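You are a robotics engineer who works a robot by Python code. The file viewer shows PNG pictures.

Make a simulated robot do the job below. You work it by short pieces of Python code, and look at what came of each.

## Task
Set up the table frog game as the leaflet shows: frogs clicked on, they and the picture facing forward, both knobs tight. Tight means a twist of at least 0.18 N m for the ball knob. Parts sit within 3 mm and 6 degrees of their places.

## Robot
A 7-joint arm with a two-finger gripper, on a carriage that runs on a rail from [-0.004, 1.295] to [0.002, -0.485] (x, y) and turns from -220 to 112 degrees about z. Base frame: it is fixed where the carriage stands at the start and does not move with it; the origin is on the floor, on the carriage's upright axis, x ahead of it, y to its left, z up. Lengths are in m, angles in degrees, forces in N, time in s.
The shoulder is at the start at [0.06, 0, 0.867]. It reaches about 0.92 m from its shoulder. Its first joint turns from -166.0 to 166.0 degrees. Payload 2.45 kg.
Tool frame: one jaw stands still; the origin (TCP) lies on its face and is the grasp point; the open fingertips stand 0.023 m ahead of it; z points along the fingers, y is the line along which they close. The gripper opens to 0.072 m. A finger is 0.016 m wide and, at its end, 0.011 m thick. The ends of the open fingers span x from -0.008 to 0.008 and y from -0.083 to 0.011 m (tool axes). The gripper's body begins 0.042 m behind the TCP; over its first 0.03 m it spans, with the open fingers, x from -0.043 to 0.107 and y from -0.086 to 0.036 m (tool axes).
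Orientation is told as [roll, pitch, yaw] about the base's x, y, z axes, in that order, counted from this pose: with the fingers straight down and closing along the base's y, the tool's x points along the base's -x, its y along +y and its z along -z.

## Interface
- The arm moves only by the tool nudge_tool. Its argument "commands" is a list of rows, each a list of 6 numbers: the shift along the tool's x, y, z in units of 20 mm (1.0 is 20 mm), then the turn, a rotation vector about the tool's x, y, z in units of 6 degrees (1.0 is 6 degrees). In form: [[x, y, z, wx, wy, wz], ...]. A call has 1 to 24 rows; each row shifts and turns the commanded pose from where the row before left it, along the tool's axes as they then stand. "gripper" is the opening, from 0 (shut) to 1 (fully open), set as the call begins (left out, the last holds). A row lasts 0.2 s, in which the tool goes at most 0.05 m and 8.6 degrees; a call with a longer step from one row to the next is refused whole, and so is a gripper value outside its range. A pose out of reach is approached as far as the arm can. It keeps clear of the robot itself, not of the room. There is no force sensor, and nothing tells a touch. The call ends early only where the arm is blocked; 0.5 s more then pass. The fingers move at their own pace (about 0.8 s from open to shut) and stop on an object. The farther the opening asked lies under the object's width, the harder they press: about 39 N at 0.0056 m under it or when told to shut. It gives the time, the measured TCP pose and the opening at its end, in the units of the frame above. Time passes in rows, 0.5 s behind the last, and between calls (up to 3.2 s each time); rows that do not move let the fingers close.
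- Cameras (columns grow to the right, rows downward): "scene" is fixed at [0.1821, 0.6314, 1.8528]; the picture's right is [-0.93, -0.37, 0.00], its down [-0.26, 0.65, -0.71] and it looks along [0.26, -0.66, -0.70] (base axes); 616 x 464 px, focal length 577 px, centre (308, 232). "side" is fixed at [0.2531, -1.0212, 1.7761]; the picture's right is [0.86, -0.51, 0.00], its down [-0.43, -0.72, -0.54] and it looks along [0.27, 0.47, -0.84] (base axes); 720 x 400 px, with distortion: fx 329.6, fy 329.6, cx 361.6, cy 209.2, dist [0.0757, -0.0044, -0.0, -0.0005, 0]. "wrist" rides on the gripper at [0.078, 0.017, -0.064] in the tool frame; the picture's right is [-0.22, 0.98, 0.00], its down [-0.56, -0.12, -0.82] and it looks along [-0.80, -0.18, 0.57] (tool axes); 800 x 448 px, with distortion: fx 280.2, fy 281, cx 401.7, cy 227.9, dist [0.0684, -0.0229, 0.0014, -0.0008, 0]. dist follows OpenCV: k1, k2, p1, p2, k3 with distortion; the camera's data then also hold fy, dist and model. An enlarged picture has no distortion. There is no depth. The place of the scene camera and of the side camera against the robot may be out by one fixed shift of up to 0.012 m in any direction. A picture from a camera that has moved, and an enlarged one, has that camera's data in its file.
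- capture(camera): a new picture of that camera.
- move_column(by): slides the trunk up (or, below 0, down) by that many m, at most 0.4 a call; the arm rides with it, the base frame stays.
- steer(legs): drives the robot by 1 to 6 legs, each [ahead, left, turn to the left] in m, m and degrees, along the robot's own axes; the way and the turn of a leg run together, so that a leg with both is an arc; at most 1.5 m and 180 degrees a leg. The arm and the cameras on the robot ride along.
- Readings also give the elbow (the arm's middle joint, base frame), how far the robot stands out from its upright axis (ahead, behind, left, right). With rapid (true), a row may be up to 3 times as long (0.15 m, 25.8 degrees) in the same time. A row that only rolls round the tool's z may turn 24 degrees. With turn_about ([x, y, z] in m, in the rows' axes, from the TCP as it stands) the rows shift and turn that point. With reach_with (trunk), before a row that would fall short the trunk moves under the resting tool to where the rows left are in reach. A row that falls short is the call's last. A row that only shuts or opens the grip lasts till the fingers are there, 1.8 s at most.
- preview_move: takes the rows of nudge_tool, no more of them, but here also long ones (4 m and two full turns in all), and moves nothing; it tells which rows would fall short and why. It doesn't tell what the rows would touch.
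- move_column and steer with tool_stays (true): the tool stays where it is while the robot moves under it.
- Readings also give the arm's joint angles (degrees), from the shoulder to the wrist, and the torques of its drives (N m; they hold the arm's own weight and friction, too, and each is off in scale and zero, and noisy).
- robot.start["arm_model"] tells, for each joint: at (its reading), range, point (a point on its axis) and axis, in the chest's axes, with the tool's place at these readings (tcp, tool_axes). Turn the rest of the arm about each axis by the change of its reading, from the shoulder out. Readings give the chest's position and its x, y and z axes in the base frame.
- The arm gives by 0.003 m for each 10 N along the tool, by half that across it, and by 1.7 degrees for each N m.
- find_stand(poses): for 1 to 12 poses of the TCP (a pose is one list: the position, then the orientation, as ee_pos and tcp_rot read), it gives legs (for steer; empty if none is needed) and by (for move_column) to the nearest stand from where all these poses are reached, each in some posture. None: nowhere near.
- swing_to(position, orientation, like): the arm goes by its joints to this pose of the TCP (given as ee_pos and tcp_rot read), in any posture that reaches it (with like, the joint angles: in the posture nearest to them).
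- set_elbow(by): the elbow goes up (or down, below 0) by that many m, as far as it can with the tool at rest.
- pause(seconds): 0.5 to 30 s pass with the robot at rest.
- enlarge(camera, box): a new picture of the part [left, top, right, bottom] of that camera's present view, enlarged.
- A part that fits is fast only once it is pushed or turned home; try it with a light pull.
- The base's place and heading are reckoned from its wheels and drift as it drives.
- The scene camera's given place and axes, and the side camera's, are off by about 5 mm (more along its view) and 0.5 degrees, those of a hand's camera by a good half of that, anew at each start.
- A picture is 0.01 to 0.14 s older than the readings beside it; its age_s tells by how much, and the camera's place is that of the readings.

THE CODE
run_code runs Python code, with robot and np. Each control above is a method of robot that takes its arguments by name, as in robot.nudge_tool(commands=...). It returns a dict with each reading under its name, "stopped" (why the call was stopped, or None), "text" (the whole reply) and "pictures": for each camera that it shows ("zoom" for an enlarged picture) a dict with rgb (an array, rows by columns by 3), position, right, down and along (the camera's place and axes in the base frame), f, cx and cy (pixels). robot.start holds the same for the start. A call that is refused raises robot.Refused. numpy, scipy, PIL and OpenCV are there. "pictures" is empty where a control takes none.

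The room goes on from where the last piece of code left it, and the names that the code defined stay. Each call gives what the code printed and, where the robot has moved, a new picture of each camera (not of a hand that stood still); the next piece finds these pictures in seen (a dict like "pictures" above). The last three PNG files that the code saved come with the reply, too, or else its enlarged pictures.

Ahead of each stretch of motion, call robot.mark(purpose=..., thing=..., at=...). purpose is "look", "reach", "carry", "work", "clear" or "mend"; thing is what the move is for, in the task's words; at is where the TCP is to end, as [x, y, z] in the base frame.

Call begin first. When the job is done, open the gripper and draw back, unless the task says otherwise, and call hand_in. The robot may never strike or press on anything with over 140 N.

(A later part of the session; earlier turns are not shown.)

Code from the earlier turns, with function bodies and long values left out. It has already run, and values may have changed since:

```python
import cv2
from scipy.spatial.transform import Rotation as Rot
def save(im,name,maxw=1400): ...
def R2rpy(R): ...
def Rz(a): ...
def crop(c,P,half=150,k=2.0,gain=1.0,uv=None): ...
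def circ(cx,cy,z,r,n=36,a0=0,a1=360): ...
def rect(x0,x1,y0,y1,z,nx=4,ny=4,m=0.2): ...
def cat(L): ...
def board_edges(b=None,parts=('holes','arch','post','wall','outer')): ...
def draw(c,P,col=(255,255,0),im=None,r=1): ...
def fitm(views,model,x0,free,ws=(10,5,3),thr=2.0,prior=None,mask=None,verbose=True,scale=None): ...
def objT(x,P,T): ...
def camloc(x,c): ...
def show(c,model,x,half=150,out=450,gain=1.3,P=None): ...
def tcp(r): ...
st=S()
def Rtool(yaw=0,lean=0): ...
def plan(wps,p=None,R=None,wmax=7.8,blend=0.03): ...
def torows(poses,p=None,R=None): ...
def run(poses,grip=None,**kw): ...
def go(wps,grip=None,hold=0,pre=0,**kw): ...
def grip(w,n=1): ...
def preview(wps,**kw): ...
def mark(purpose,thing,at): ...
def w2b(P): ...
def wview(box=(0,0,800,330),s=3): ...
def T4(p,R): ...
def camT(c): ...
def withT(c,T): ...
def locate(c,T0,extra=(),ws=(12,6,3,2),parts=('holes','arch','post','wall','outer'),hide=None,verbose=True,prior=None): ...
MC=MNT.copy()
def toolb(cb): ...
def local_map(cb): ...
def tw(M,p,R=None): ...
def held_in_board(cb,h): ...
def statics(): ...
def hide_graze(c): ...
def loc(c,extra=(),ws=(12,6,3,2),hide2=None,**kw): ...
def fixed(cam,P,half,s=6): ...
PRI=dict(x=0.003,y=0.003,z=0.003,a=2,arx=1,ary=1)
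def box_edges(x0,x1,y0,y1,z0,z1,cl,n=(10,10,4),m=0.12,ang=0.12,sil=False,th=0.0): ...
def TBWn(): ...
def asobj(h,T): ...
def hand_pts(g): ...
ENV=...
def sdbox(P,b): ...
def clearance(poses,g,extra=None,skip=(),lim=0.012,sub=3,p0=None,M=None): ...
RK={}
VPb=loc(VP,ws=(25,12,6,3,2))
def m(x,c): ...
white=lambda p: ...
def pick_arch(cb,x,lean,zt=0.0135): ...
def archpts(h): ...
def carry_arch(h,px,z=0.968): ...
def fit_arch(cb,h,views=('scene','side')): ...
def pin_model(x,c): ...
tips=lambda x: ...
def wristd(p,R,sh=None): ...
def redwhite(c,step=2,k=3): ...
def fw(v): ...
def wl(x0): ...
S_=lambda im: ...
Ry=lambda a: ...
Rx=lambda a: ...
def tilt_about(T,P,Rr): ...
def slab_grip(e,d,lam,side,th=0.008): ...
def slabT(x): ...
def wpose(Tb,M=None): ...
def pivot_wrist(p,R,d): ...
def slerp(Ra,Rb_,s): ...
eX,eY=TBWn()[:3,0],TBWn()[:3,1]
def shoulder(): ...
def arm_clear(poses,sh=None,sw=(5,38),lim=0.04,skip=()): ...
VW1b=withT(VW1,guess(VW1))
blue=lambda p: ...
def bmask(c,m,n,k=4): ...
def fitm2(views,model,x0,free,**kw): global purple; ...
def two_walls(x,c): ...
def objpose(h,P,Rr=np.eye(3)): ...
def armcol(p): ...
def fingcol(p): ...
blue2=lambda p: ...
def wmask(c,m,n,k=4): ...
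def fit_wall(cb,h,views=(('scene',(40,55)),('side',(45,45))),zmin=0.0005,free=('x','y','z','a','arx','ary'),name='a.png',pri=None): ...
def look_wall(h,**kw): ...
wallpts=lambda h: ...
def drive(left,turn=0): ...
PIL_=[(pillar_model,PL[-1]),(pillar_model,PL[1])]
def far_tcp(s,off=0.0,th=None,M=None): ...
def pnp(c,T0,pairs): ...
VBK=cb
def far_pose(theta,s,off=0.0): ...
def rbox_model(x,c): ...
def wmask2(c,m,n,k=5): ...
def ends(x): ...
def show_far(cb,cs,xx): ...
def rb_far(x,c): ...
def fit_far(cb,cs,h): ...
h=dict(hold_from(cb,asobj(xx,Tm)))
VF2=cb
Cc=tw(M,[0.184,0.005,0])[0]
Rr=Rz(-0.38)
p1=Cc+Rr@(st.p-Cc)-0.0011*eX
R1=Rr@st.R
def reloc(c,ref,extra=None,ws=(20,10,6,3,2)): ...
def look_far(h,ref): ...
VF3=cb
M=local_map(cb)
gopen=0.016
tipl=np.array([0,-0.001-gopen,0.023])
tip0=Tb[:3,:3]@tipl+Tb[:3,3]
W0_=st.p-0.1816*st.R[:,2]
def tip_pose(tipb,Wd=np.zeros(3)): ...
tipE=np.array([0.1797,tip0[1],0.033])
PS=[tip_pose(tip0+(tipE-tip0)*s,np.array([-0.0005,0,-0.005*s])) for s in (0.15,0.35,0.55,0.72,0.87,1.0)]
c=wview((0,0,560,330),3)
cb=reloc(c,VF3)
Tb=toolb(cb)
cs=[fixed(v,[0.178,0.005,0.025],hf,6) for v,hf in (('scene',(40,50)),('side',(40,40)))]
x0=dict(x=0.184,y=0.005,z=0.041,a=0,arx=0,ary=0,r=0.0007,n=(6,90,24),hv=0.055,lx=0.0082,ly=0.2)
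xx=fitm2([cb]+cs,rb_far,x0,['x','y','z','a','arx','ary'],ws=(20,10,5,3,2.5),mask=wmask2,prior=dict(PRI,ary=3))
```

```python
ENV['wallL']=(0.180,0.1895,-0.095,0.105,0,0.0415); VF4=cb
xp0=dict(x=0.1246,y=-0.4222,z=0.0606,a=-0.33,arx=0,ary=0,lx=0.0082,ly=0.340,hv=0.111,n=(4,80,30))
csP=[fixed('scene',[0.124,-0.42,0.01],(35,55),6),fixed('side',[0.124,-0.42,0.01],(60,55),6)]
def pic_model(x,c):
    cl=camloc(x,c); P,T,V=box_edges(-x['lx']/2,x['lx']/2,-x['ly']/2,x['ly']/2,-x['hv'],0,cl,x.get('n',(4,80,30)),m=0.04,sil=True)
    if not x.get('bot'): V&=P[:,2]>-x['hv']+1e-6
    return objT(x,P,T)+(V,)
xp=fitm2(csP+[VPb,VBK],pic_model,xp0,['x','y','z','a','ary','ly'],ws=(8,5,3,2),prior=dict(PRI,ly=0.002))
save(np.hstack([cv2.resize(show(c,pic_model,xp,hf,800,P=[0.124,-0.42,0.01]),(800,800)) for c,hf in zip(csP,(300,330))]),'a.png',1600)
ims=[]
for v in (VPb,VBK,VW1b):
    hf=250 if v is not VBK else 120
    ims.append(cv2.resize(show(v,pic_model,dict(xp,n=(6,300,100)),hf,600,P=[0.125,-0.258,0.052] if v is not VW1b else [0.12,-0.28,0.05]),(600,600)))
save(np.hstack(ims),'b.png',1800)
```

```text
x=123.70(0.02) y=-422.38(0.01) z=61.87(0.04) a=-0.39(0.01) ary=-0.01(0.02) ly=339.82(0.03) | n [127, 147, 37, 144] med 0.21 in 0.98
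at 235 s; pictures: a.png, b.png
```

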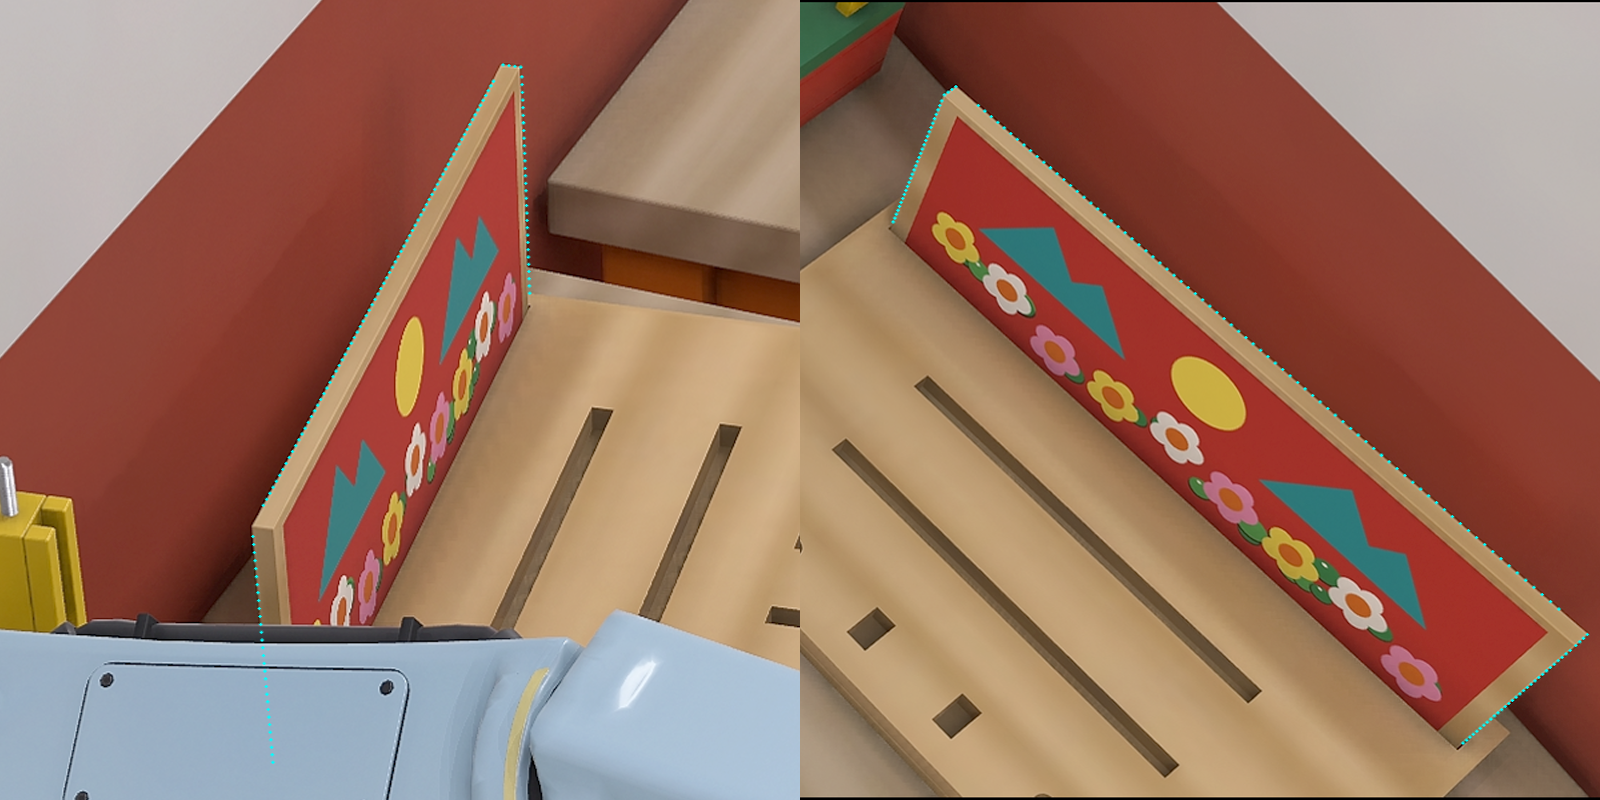

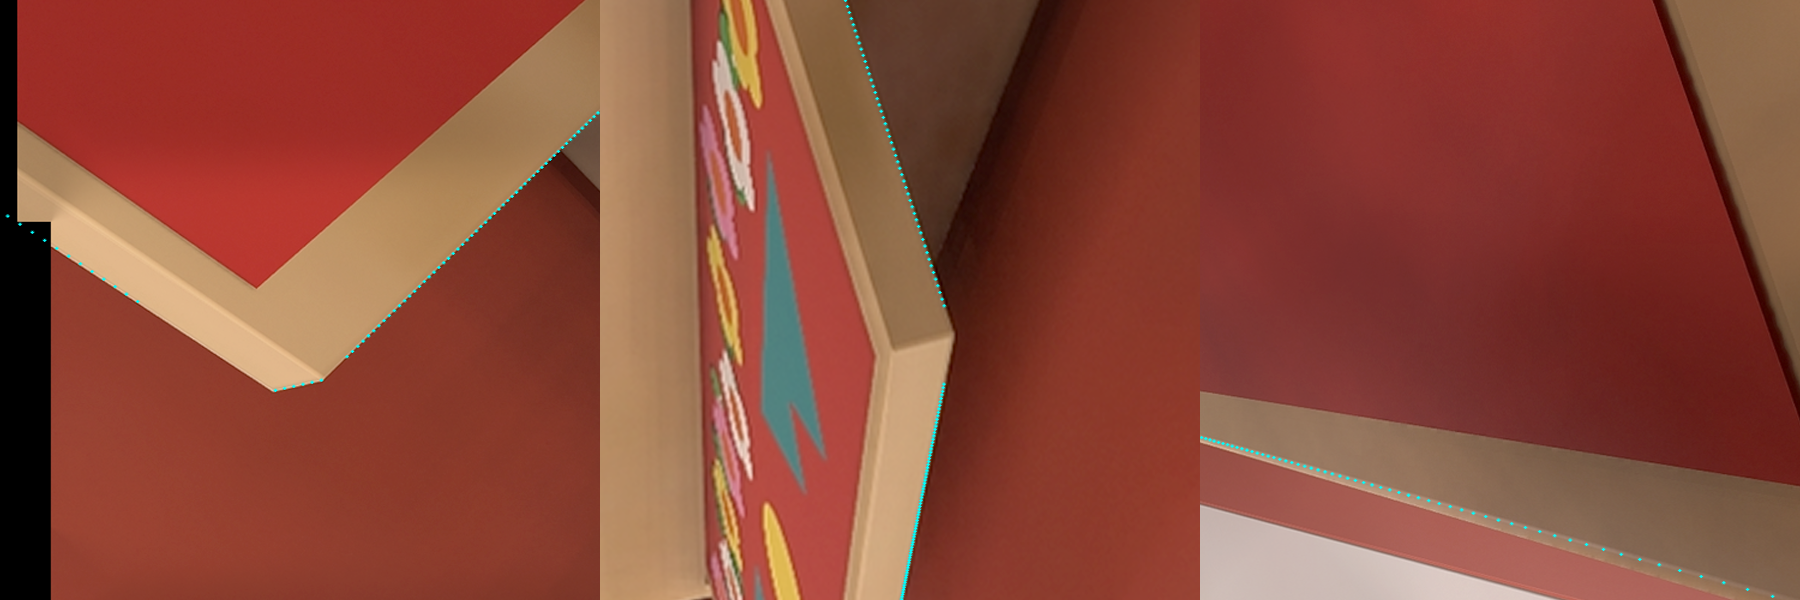

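```python
RK['pic']=xp; HP=0.124
ENV['picture']=(0.1185,0.129,-0.593,-0.252,-0.052,0.062)
M0=TBWn()@T4([-0.0025,-0.001,0],np.eye(3)); SH0=np.array([0.061,-0.482,1.017])
def pic_tilt(x,al): return T4([0,0,0.0041*np.sin(np.radians(al))],np.eye(3))@tilt_about(slabT(x),[x['x'],x['y'],x['z']-HP+0.0053],Ry(-al))
def pic_grip(e,d,lam,de,ro):
    G=slab_grip(e,d,lam,90,th=0.0082); c=np.array([0,-0.001,0.022])
    best=None
    Rr=Rx(de); 
    if (G@tilt_about(np.eye(4),c,Rr)@[0,0,-0.18,1])[0]>(G@[0,0,-0.18,1])[0]: Rr=Rx(-de)
    Rq=Rz(ro)
    # roll that takes tilt off the pad plane
    if (G[:3,:3]@Rq@[0,1,0])[2]<(G[:3,:3]@[0,1,0])[2]: Rq=Rz(-ro)
    return G@tilt_about(np.eye(4),c,Rr@Rq)
def pitch_pic(T,be,lift=0):
    """raise the far (-y) end about the near bottom corner, then lift along the panel"""
    return T@T4([0,0,lift],np.eye(3))@tilt_about(np.eye(4),[0,0.170,-HP+0.005],Rx(-be))
for e,d,lam in ((0.146,0.018,50),(0.142,0.02,50),(0.148,0.02,45),(0.144,0.022,45),(0.15,0.022,40),(0.143,0.016,55)):
    T=pic_tilt(xp,6.5)
    for de in np.arange(0,8,0.1):
        G=pic_grip(e,d,lam,de,1.5); p,R=wpose(T@G,M0)
        if wristd(p,R,SH0)<=0.7315: break
    print(e,d,lam,'delta %.1f'%de,(p-0.1816*R[:,2]).round(3),end=' ')
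    q=wpose(pitch_pic(T,3.0,0.004)@G,M0)
    clearance([(p,R),q],0.009,skip=('picture',),p0=(p,R),lim=0.03,M=M0); arm_clear([(p,R),q],SH0)
    Ti=np.linalg.inv(T)@np.linalg.inv(M0)@T4(p,R); Hh=hand_pts(0.009)
    print('    hand to panel',{k:round(sdbox(Hh[k]@Ti[:3,:3].T+Ti[:3,3],(-.0041,.0041,-.17,.17,-HP,0)).min()*1000,1) for k in ('body','box','cam','collar')})
```

```text
0.146 0.018 50 delta 2.2 [ 0.792 -0.49   1.002] clearance: body-pillarL 4.8@2, wrist-pillarL 24.0@2, body-studL 27.5@2, collar-pillarL 28.9@2 | rows 2
arm: fore-studR 34@1, elbow-studR 37@1 | max wrist 0.7315
    hand to panel {'body': np.float64(35.1), 'box': np.float64(45.0), 'cam': np.float64(85.9), 'collar': np.float64(73.7)}
0.142 0.02 50 delta 2.5 [ 0.792 -0.494  1.   ] clearance: body-pillarL 8.6@2, wrist-pillarL 24.1@1, body-roomwall 29.8@1, collar-pillarL 29.8@2 | rows 2
arm: fore-studR 32@1, elbow-studR 35@1 | max wrist 0.7313
    hand to panel {'body': np.float64(30.8), 'box': np.float64(40.6), 'cam': np.float64(82.4), 'collar': np.float64(69.5)}
0.148 0.02 45 delta 2.3 [ 0.792 -0.5    1.013] clearance: body-pillarL 7.2@2, body-studL 26.1@2, wrist-pillarL 27.1@2, body-roomwall 30.0@1 | rows 2
arm: fore-studR 37@1, elbow-studR 38@1 | max wrist 0.7313
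    hand to panel {'body': np.float64(35.4), 'box': np.float64(45.3), 'cam': np.float64(86.0), 'collar': np.float64(74.0)}
0.144 0.022 45 delta 2.6 [ 0.792 -0.504  1.011] clearance: body-pillarL 10.9@2, wrist-pillarL 27.2@2, body-roomwall 29.6@1, body-studL 29.9@2 | rows 2
arm: fore-studR 35@1, elbow-studR 37@1 | max wrist 0.7312
    hand to panel {'body': np.float64(31.1), 'box': np.float64(40.9), 'cam': np.float64(82.8), 'collar': np.float64(69.9)}
0.15 0.022 40 delta 2.5 [ 0.792 -0.512  1.023] clearance: body-pillarL 10.1@2, body-studL 24.3@2, body-roomwall 29.8@1 | rows 2
arm: fore-studR 39@1, elbow-studR 39@1 | max wrist 0.7314
    hand to panel {'body': np.float64(35.4), 'box': np.float64(45.4), 'cam': np.float64(85.9), 'collar': np.float64(74.0)}
0.143 0.016 55 delta 2.4 [ 0.792 -0.482  0.99 ] clearance: body-pillarL 3.9@2, wrist-pillarL 22.3@1, collar-pillarL 28.2@2, body-studL 28.9@2 | rows 2
arm: fore-studR 31@1, elbow-studR 35@1 | max wrist 0.7313
    hand to panel {'body': np.float64(33.8), 'box': np.float64(43.5), 'cam': np.float64(85.0), 'collar': np.float64(72.4)}
at 235 s; pictures: none, as the robot has not moved
```

```python
Tb=toolb(VF4); ims=[]
def hand_overlay(Tb,views=(('scene',45),('side',40)),name='a.png',extra=None,out=800):
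    ims=[]
    for v,hf in views:
        P=Tb[:3,:3]@[0,-0.03,-0.06]+Tb[:3,3]; c=fixed(v,P,hf,6); cc=crop(c,P,hf*5.5,out/2/(hf*5.5),1.3)
        cl=(cc['position']-Tb[:3,3])@Tb[:3,:3]
        for bx_,col in (((-.021,.021,-.086,.021,-.08,-.042),(0,255,255)),((-.043,-.02,-.018,.018,-.088,-.048),(255,255,0))):
            Q,_,V=box_edges(*bx_,cl,(20,40,20),m=0,ang=0.0); cc['rgb']=draw(cc,Q[V]@Tb[:3,:3].T+Tb[:3,3],col)
        if extra is not None: cc['rgb']=draw(cc,extra,(255,0,255))
        ims.append(cv2.resize(cc['rgb'],(out,out)))
    save(np.hstack(ims),name,1600)
hand_overlay(Tb)
for e,d,lam in ((0.150,0.024,45),(0.151,0.025,43),(0.152,0.027,40)):
    T=pic_tilt(xp,6.3)
    for de in np.arange(0,8,0.1):
        G=pic_grip(e,d,lam,de,de+0.5); p,R=wpose(T@G,M0)
        if wristd(p,R,SH0)<=0.7315: break
    for al in np.arange(6,12,0.1):
        q=wpose(pitch_pic(pic_tilt(xp,al),2.5,0.005)@pic_grip(e,d,lam,0,0),M0)
        if wristd(*q,SH0)<=0.731: break
    print(e,d,lam,'delta %.1f flat tilt %.1f'%(de,al),(p-0.1816*R[:,2]).round(3),end=' ')
    clearance([(p,R),q],0.009,skip=('picture',),p0=(p,R),lim=0.03,M=M0)
```

```text
0.15 0.024 45 delta 2.6 flat tilt 8.3 [ 0.792 -0.498  1.009] clearance: body-pillarL 10.5@2, wrist-pillarL 25.8@1, body-studL 29.0@2, body-roomwall 29.2@1 | rows 2
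0.151 0.025 43 delta 2.6 flat tilt 8.2 [ 0.792 -0.502  1.013] clearance: body-pillarL 11.5@2, wrist-pillarL 26.9@1, body-studL 28.3@2, body-roomwall 29.1@1 | rows 2
0.152 0.027 40 delta 2.8 flat tilt 8.3 [ 0.792 -0.51   1.018] clearance: body-pillarL 13.7@2, body-studL 28.4@2, body-roomwall 29.0@1, wrist-pillarL 29.1@2 | rows 2
at 235 s; pictures: a.png
```

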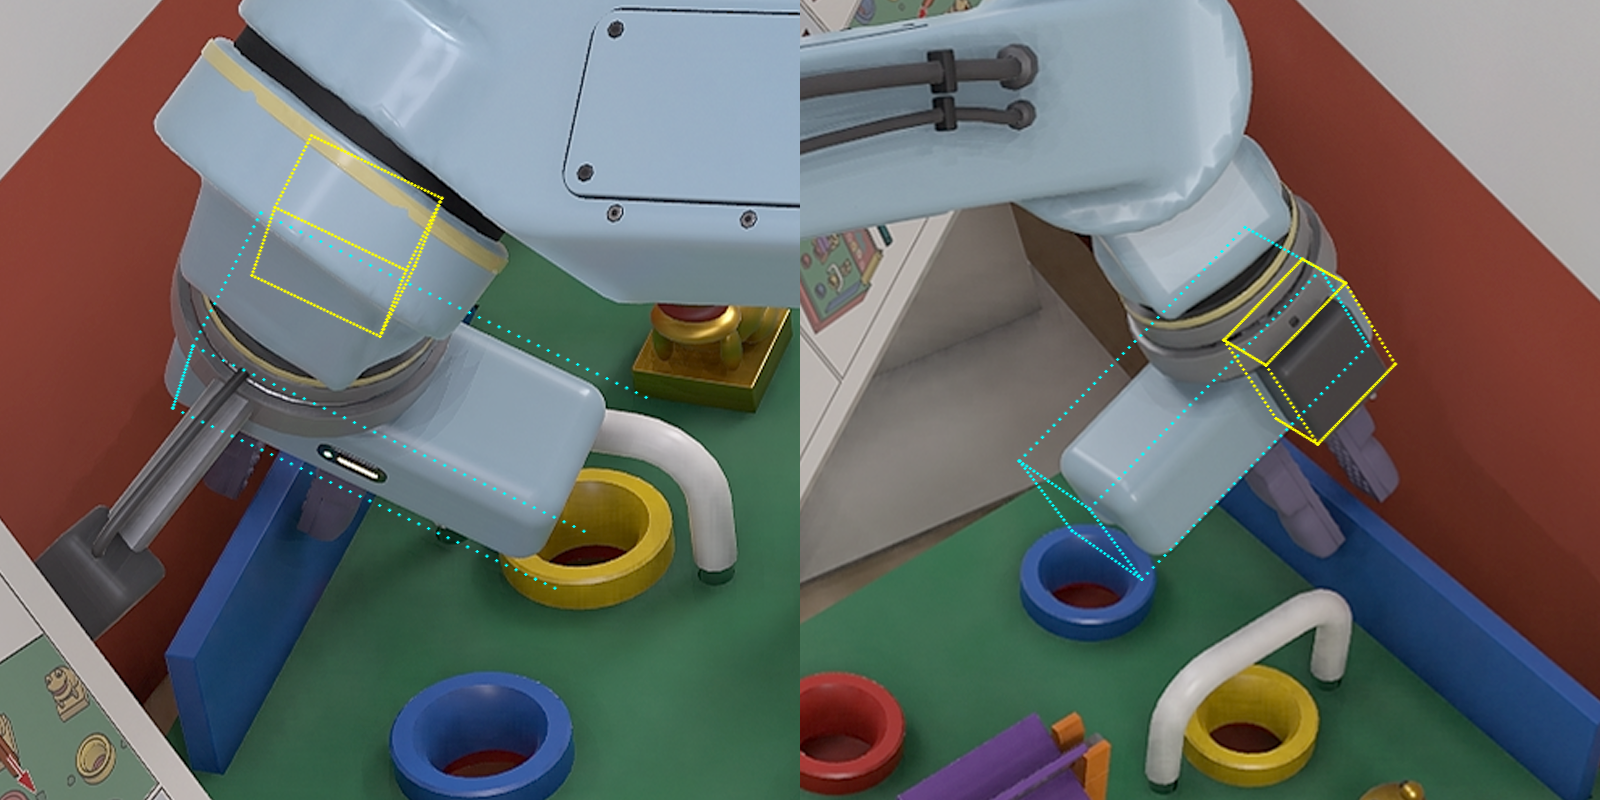

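```python
PG=(0.150,0.024,45)
Gm=pic_grip(*PG,2.6,3.1); gP,RP=wpose(pic_tilt(xp,6.3)@Gm,M0); print(gP,R2rpy(RP))
M=local_map(VF4)
Rmid=Rtool(75,-12); pm=np.array([0.765,-0.43,1.005])
pa=st.p-0.022*st.R[:,2]-0.001*eX
wps=[(pa,None,0.012,0.004),(pa+[-0.035,-0.008,0.05],None),(np.array([0.775,-0.39,0.995]),slerp(st.R,Rtool(-20,0),0.75)),(pm+[0,0.01,0],Rtool(20,-4)),(pm,Rmid)]
ps=plan(wps,blend=0.025); b=clearance(ps+[(pm-[0,0.21,0],Rmid)],0.034,skip=('wallL',),lim=0.03,sub=6); arm_clear(ps); r=preview(wps,blend=0.025)
clearance(ps[:4],0.016,lim=0.03,M=M,sub=6)
arm_clear([(pm-[0,0.21,0],Rmid)],SH0); print(w2b(pm-[0,0.21,0]))
```

```text
[ 0.8318 -0.6222  0.8824] [-8.4254 45.1478 95.9904]
clearance: mov-archL 15.0@1, mov-archL2 15.0@1, mov-archL3 15.0@1, mov-ring10 15.6@1, mov-board 18.4@1, cam-leaflet 22.4@2, body-archL3 26.7@1, mov-ring11 28.1@1 | rows 27
arm: all > 40 mm | max wrist 0.7505
24 rows: would fall short: row 15, 16, 17, 18, 19, 20, 21, 22, 23, 24 (row 15: the arm is stretched; short by 0.004 m and 6.0 degrees; the last pose is in reach with the trunk moved by 0.05 m; with reach_with the robot looks for a place from which the rows are in reach)
clearance: mov-wallL -0.1@1, fix-wallL 3.0@1, mov-archL 21.0@1, mov-archL2 21.8@1, cam-leaflet 22.4@2, mov-archL3 24.4@1, mov-board 26.0@1, body-archL3 29.9@1 | rows 4
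arm: all > 40 mm | max wrist 0.7427
[ 0.0355 -0.2651  0.176 ]
at 235 s; pictures: scene, wrist, side
```

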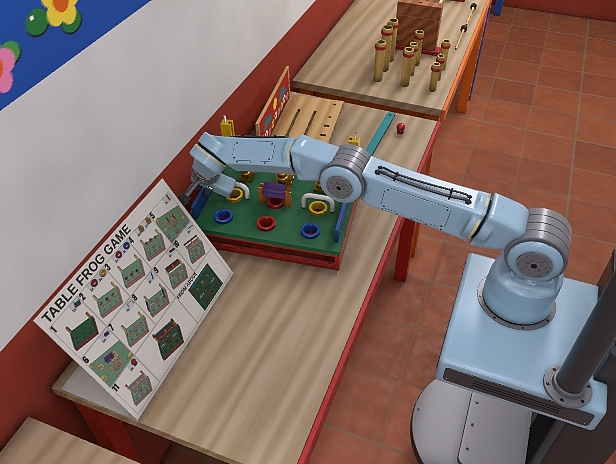

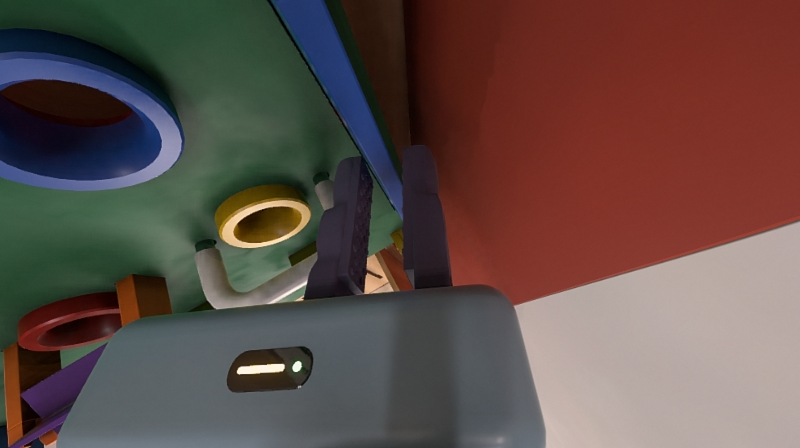

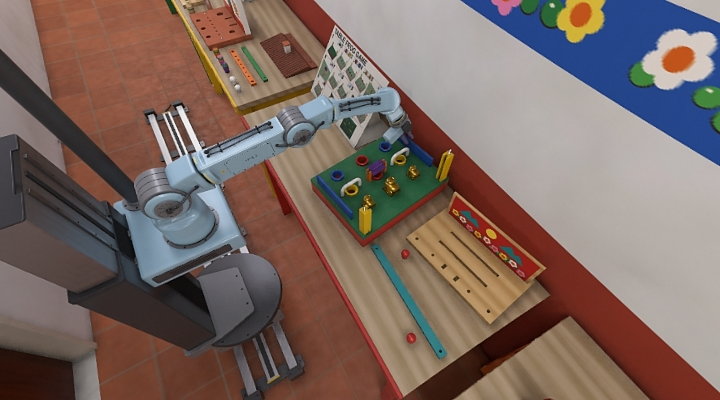

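```python
Rmid=Rtool(90,-28); pm=np.array([0.755,-0.42,0.968])
wps=[(pa,None,0.012,0.004),(pa+[-0.035,-0.008,0.04],None),(np.array([0.765,-0.37,0.965]),slerp(st.R,Rtool(-20,0),0.75)),(np.array([0.745,-0.40,0.968]),Rtool(25,-5)),(pm,Rmid)]
ps=plan(wps,blend=0.025); b=clearance(ps+[(pm-[0,0.21,0],Rmid)],0.034,skip=('wallL',),lim=0.03,sub=6); arm_clear(ps); r=preview(wps,blend=0.025)
arm_clear([(pm-[0,0.21,0],Rmid)],SH0)
assert min(v[0] for v in b.values())>0.01 and 'every row' in r['text']
mark('clear','side wall',pa)
run(ps[:3]); mark('reach','picture',gP); run(ps[3:],0.034)
drive(-0.215);
p,Rm_=tcp(st.last); st.p=p.copy(); st.R=Rm_.copy()
```

```text
clearance: mov-archL 15.0@1, mov-archL2 15.0@1, mov-archL3 15.0@1, mov-ring10 15.6@1, mov-board 18.4@1, cam-leaflet 22.4@2, body-archL3 26.7@1, mov-ring11 28.1@1 | rows 29
arm: all > 40 mm | max wrist 0.7263
24 rows: every row is in reach
arm: all > 40 mm | max wrist 0.7057
t=236.4 tcp [ 0.8427 -0.3182  0.9253] [25.6, -16.9, -88.2] err mm [ 1.2  0.3 -1.3] deg [-0.1 -0.   0. ] grip 0.0157 q [0.1, 64.7, 0.2, 45.3, -34.6, 52.2, 82.1] chest [0.001, -0.2723, 1.0184] 
t=241.6 tcp [ 0.7542 -0.4186  0.9677] [-1.1, 26.9, 86.3] err mm [-0.2  0.3 -0.3] deg [ 0.4  0.1 -0.2] grip 0.0334 q [11.0, 62.4, 17.6, 43.5, -71.8, 94.0, -107.2] chest [0.0007, -0.2727, 1.0178] 
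t=242.3 tcp [ 0.7563 -0.421   0.9668] [-0.1, 28.1, 90.1] err mm [ 1.3 -1.  -1.2] deg [ 0.1  0.1 -0.1] grip 0.0341 q [11.0, 62.1, 17.5, 44.5, -72.4, 92.5, -109.2] chest [0.0009, -0.2728, 1.0178] 
clock: 244.1
ee_pos: [0.7556, -0.6307, 0.9679]
tcp_rot: [-0.1, 28.1, 90.0]
grip_width: 0.0335
joint angles: [11.0, 62.0, 17.5, 44.6, -72.4, 92.5, -109.1]
joint torques: [-0.39, -36.17, 1.41, -8.33, -0.69, -0.26, 0.03]
elbow: [0.433, -0.5426, 1.1748]
trunk travel left (down, up): [-0.501, 0.089]
robot x, y, heading: [0.0008, -0.4825, 0.1]
stands out: [0.832, 0.228, 1.988, 0.218]
chest position: [0.
t=244.1 tcp [ 0.7556 -0.6307  0.9679] [-0.1, 28.1, 90.0] err mm [-3.3 -2.7 -0.1] deg [0.  0.1 0.2] grip 0.0335 q [11.0, 62.0, 17.5, 44.6, -72.4, 92.5, -109.1] chest [0.0011, -0.4826, 1.0169] 
[-0.0026 -0.2719 -0.1   ] [ 0.0008 -0.4825  0.1   ]
at 244 s; pictures: scene, wrist, side
```

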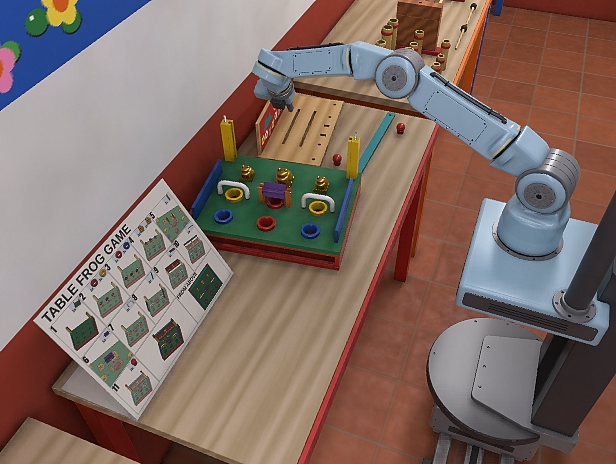

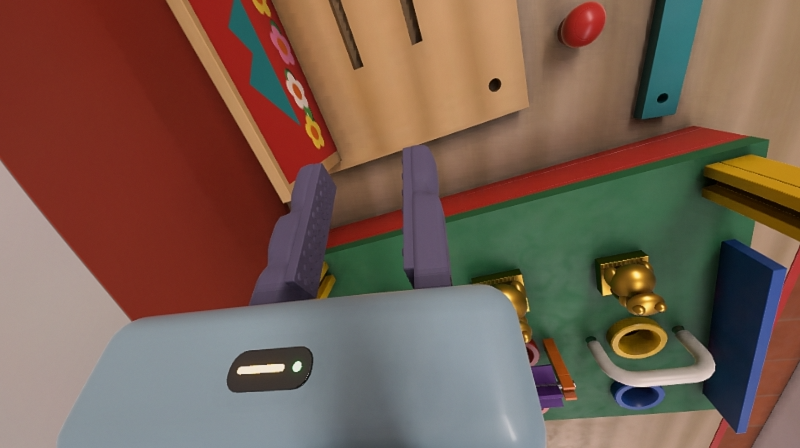

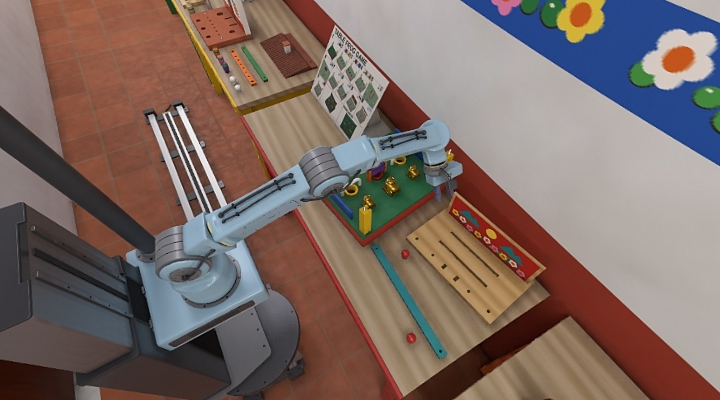

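```python
c=wview((0,0,800,448),3); cb=loc(c,extra=statics()+[PIL_[0]],ws=(20,10,5,3,2)); cb=locate(c,camT(cb),statics()+[PIL_[0],(pic_model,xp)],ws=(6,3,2),hide=hide_graze(cb)); VQ=cb
M=local_map(cb); print('map vs M0',(tw(M,[0.12,-0.27,0.05])[0]-tw(M0,[0.12,-0.27,0.05])[0])*1000,Rot.from_matrix(M[:3,:3]).as_euler('xyz',degrees=True))
im=dict(cb,rgb=cb['rgb'].copy()); PT=board_edges(); im['rgb']=draw(im,PT[0][((PT[0]-cb['position'])@cb['along'])>0.03],(0,255,255)); o=pic_model(xp,cb); im['rgb']=draw(im,o[0][o[2]&(o[0][:,1]>-0.4)],(255,255,0)); save(im['rgb'],'a.png',1600)
gP,RP=wpose(pic_tilt(xp,6.3)@Gm,M); print(wristd(gP,RP,shoulder()))
upP=M[:3,:3]@Ry(-6.3)@[0,0,1]
hov=gP+[0,0,0.042]-0.003*eX
wps=[(hov+[-0.015,-0.005,0.03],RP),(hov,RP,0.025)]
ps=plan(wps,blend=0.02); b=clearance(ps+[(gP,RP)],0.034,lim=0.03,M=M,sub=6); arm_clear(ps+[(gP,RP)]); r=preview(wps+[(gP,RP)],blend=0.01)
```

```text
locate d mm [-1.04  1.52  0.9 ] deg [-0.09  0.05  0.05] sd [0.09 0.06 0.05] n [93, 28, 0, 105, 12, 0, 84, 74] med 0.19 in 0.91
locate d mm [ 0.24 -0.16 -0.06] deg [-0.02 -0.04  0.02] sd [0.07 0.03 0.05] n [93, 28, 0, 105, 12, 0, 82, 74, 41] med 0.20 in 0.91
map vs M0 [0.957  0.9215 0.021 ] [-0.1175 -0.0534  8.3021]
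0.73195818231398
clearance: fix-picture 8.0@7, body-pillarL 11.4@7, mov-picture 11.7@7, body-studL 20.4@7, wrist-pillarL 25.8@7, body-roomwall 28.3@7 | rows 7
arm: fore-studR 34@7, elbow-studR 36@7 | max wrist 0.7320
7 rows: every row is in reach
at 244 s; pictures: scene, wrist, side, a.png
```

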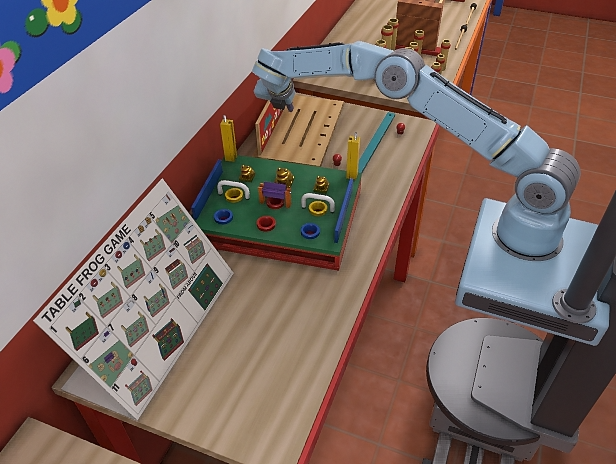

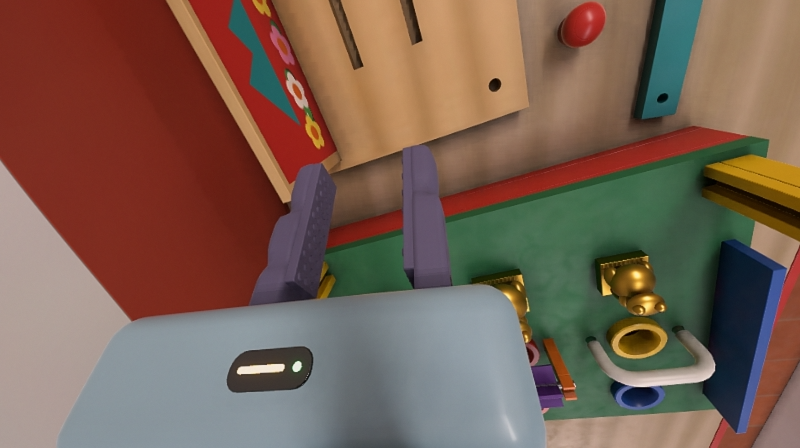

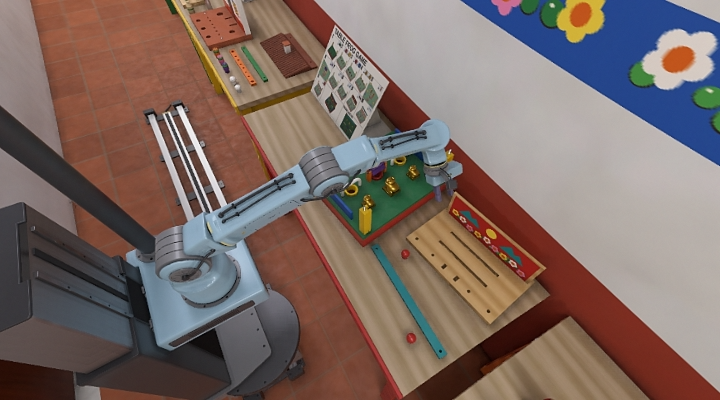

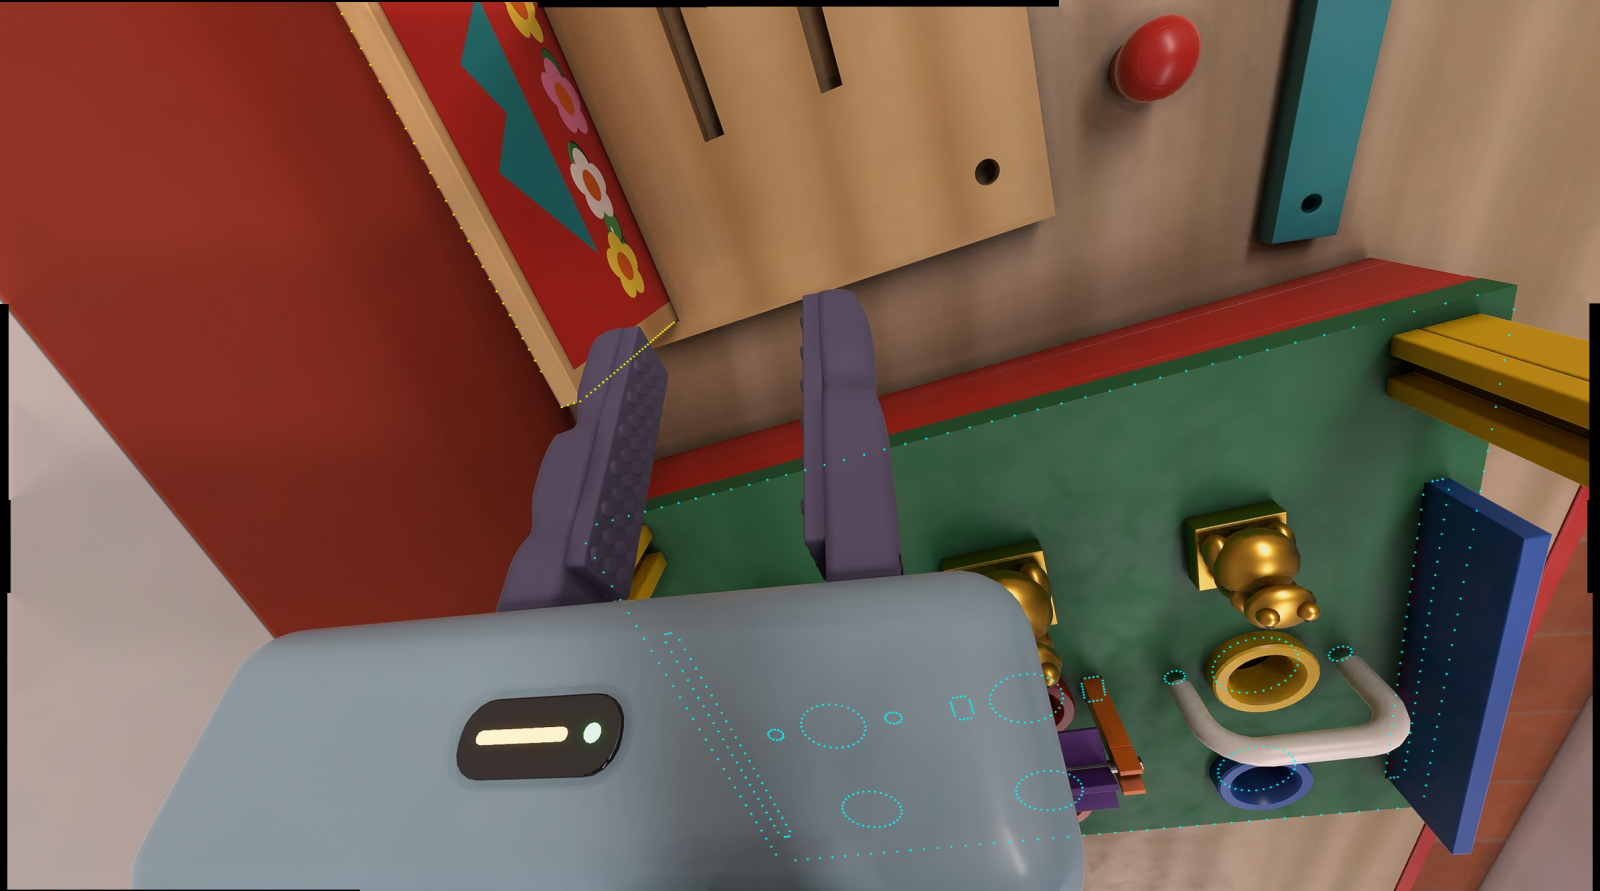

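```python
def rack_model(x,c):
    L=[rect(x['x0'],x['x1'],-x['hl'],x['hl'],0,30,50,0.03)]
    V=[~((L[0][0][:,0]>0.115))]
    for sx in (x['s1'],x['s2']):
        L.append(rect(sx-x['sw'],sx+x['sw'],-x['sl'],x['sl'],0,3,40,0.03)); V.append(np.ones(len(L[-1][0]),bool))
    for hy in (-0.153,-0.077,0.077,0.153):
        L.append(circ(x['hx'],hy,0,x['hr'],16)); V.append(np.ones(16,bool))
    P,T=cat(L); return objT(x,P,T)+(np.concatenate(V),)
rk0=dict(x=0,y=-0.4218,z=-0.0515,a=-0.37,x0=-0.067,x1=0.145,hl=0.18,s1=0.0138,s2=0.069,sw=0.0047,sl=0.1006,hx=-0.041,hr=0.005)
csR=[fixed('scene',[0.04,-0.42,-0.05],(48,45),6),fixed('side',[0.04,-0.42,-0.05],(70,65),6)]
RACK=fitm(csR+[VQ],rack_model,rk0,['y','z','a','x0','hl','s1','s2','sw','sl','hx','hr'],ws=(8,5,3,2))
save(np.hstack([cv2.resize(show(c,rack_model,RACK,hf,800,P=[0.04,-0.42,-0.05]),(800,800)) for c,hf in zip(csR,(270,390))]),'a.png',1600)
```

```text
y=-421.60(0.01) z=-51.29(0.03) a=-0.35(0.01) x0=-65.94(0.02) hl=180.02(0.02) s1=14.08(0.02) s2=69.06(0.02) sw=4.78(0.01) sl=100.83(0.04) hx=-40.99(0.03) hr=5.14(0.02) | n [334, 337, 86] med 0.24 in 1.00
at 244 s; pictures: a.png
```

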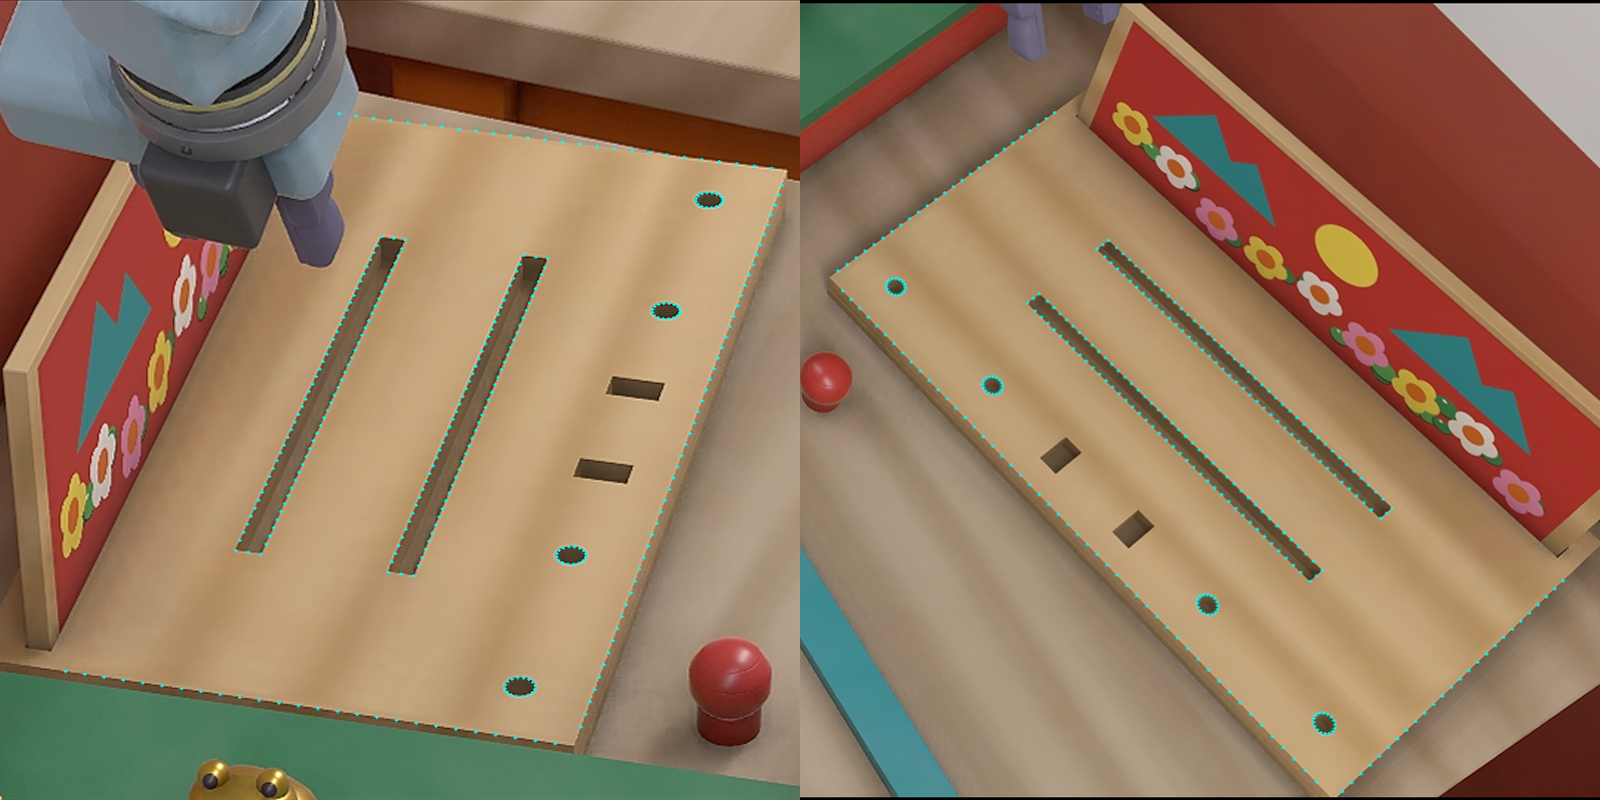

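```python
mark('reach','picture',gP)
wps=[(hov+[-0.015,-0.005,0.03],RP),(hov,RP,0.025),(gP+[0,0,0.010]-0.002*eX,RP,0.015)]
go(wps,blend=0.015)
def loc_rack(c,ref,more=()):
    T0=toolb(ref)@np.linalg.inv(T4(*ref['meas']))@T4(*c['meas'])@MC; ex=[(rack_model,RACK)]+list(more)
    cb=withT(c,T0)
    for _ in range(2): cb=locate(c,camT(cb),ex,ws=(6,6,4,2),parts=('outer',),hide=lambda P:np.ones(len(P),bool) if False else (P[:,1]>-0.17),prior=(0.003,0.005))
    return cb
c=wview((0,0,800,330),3); cb=loc_rack(c,VQ,[(pic_model,xp)]); VP2=cb
im=dict(cb,rgb=cb['rgb'].copy())
for m_,x_ in ((rack_model,RACK),(pic_model,dict(xp,n=(6,200,60)))):
    o=m_(x_,cb); im['rgb']=draw(im,o[0][o[2]&(((o[0]-cb['position'])@cb['along'])>0.03)],(0,255,255))
save(im['rgb'],'a.png',1600)
M2=local_map(cb); g2,R2=wpose(pic_tilt(xp,6.3)@Gm,M2); print((g2-gP)*1000,np.degrees(Rot.from_matrix(RP.T@R2).as_rotvec()),wristd(g2,R2,shoulder()))
hand_overlay(toolb(cb),name='b.png')
```

```text
t=246.1 tcp [ 0.8321 -0.6212  0.8923] [-8.8, 45.3, 95.6] err mm [ 1.4  0.3 -0. ] deg [0.1 0.1 0.2] grip 0.0335 q [3.0, 78.8, 10.0, 25.3, -80.9, 81.2, -106.0] chest [0.0009, -0.4827, 1.0169] 
locate d mm [ 0.68  1.52 -0.87] deg [ 0.03 -0.08  0.01] sd [0.13 0.05 0.09] n [5, 43, 13] med 0.12 in 0.85
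locate d mm [ 1.02 -0.64 -0.53] deg [-0.15 -0.05  0.05] sd [0.04 0.02 0.06] n [5, 103, 34] med 0.12 in 0.97
[ 0.4435 -1.0657 -1.1001] [-0.1329  0.0407 -0.3438] 0.7330315098836491
at 246 s; pictures: scene, wrist, side, a.png, b.png
```

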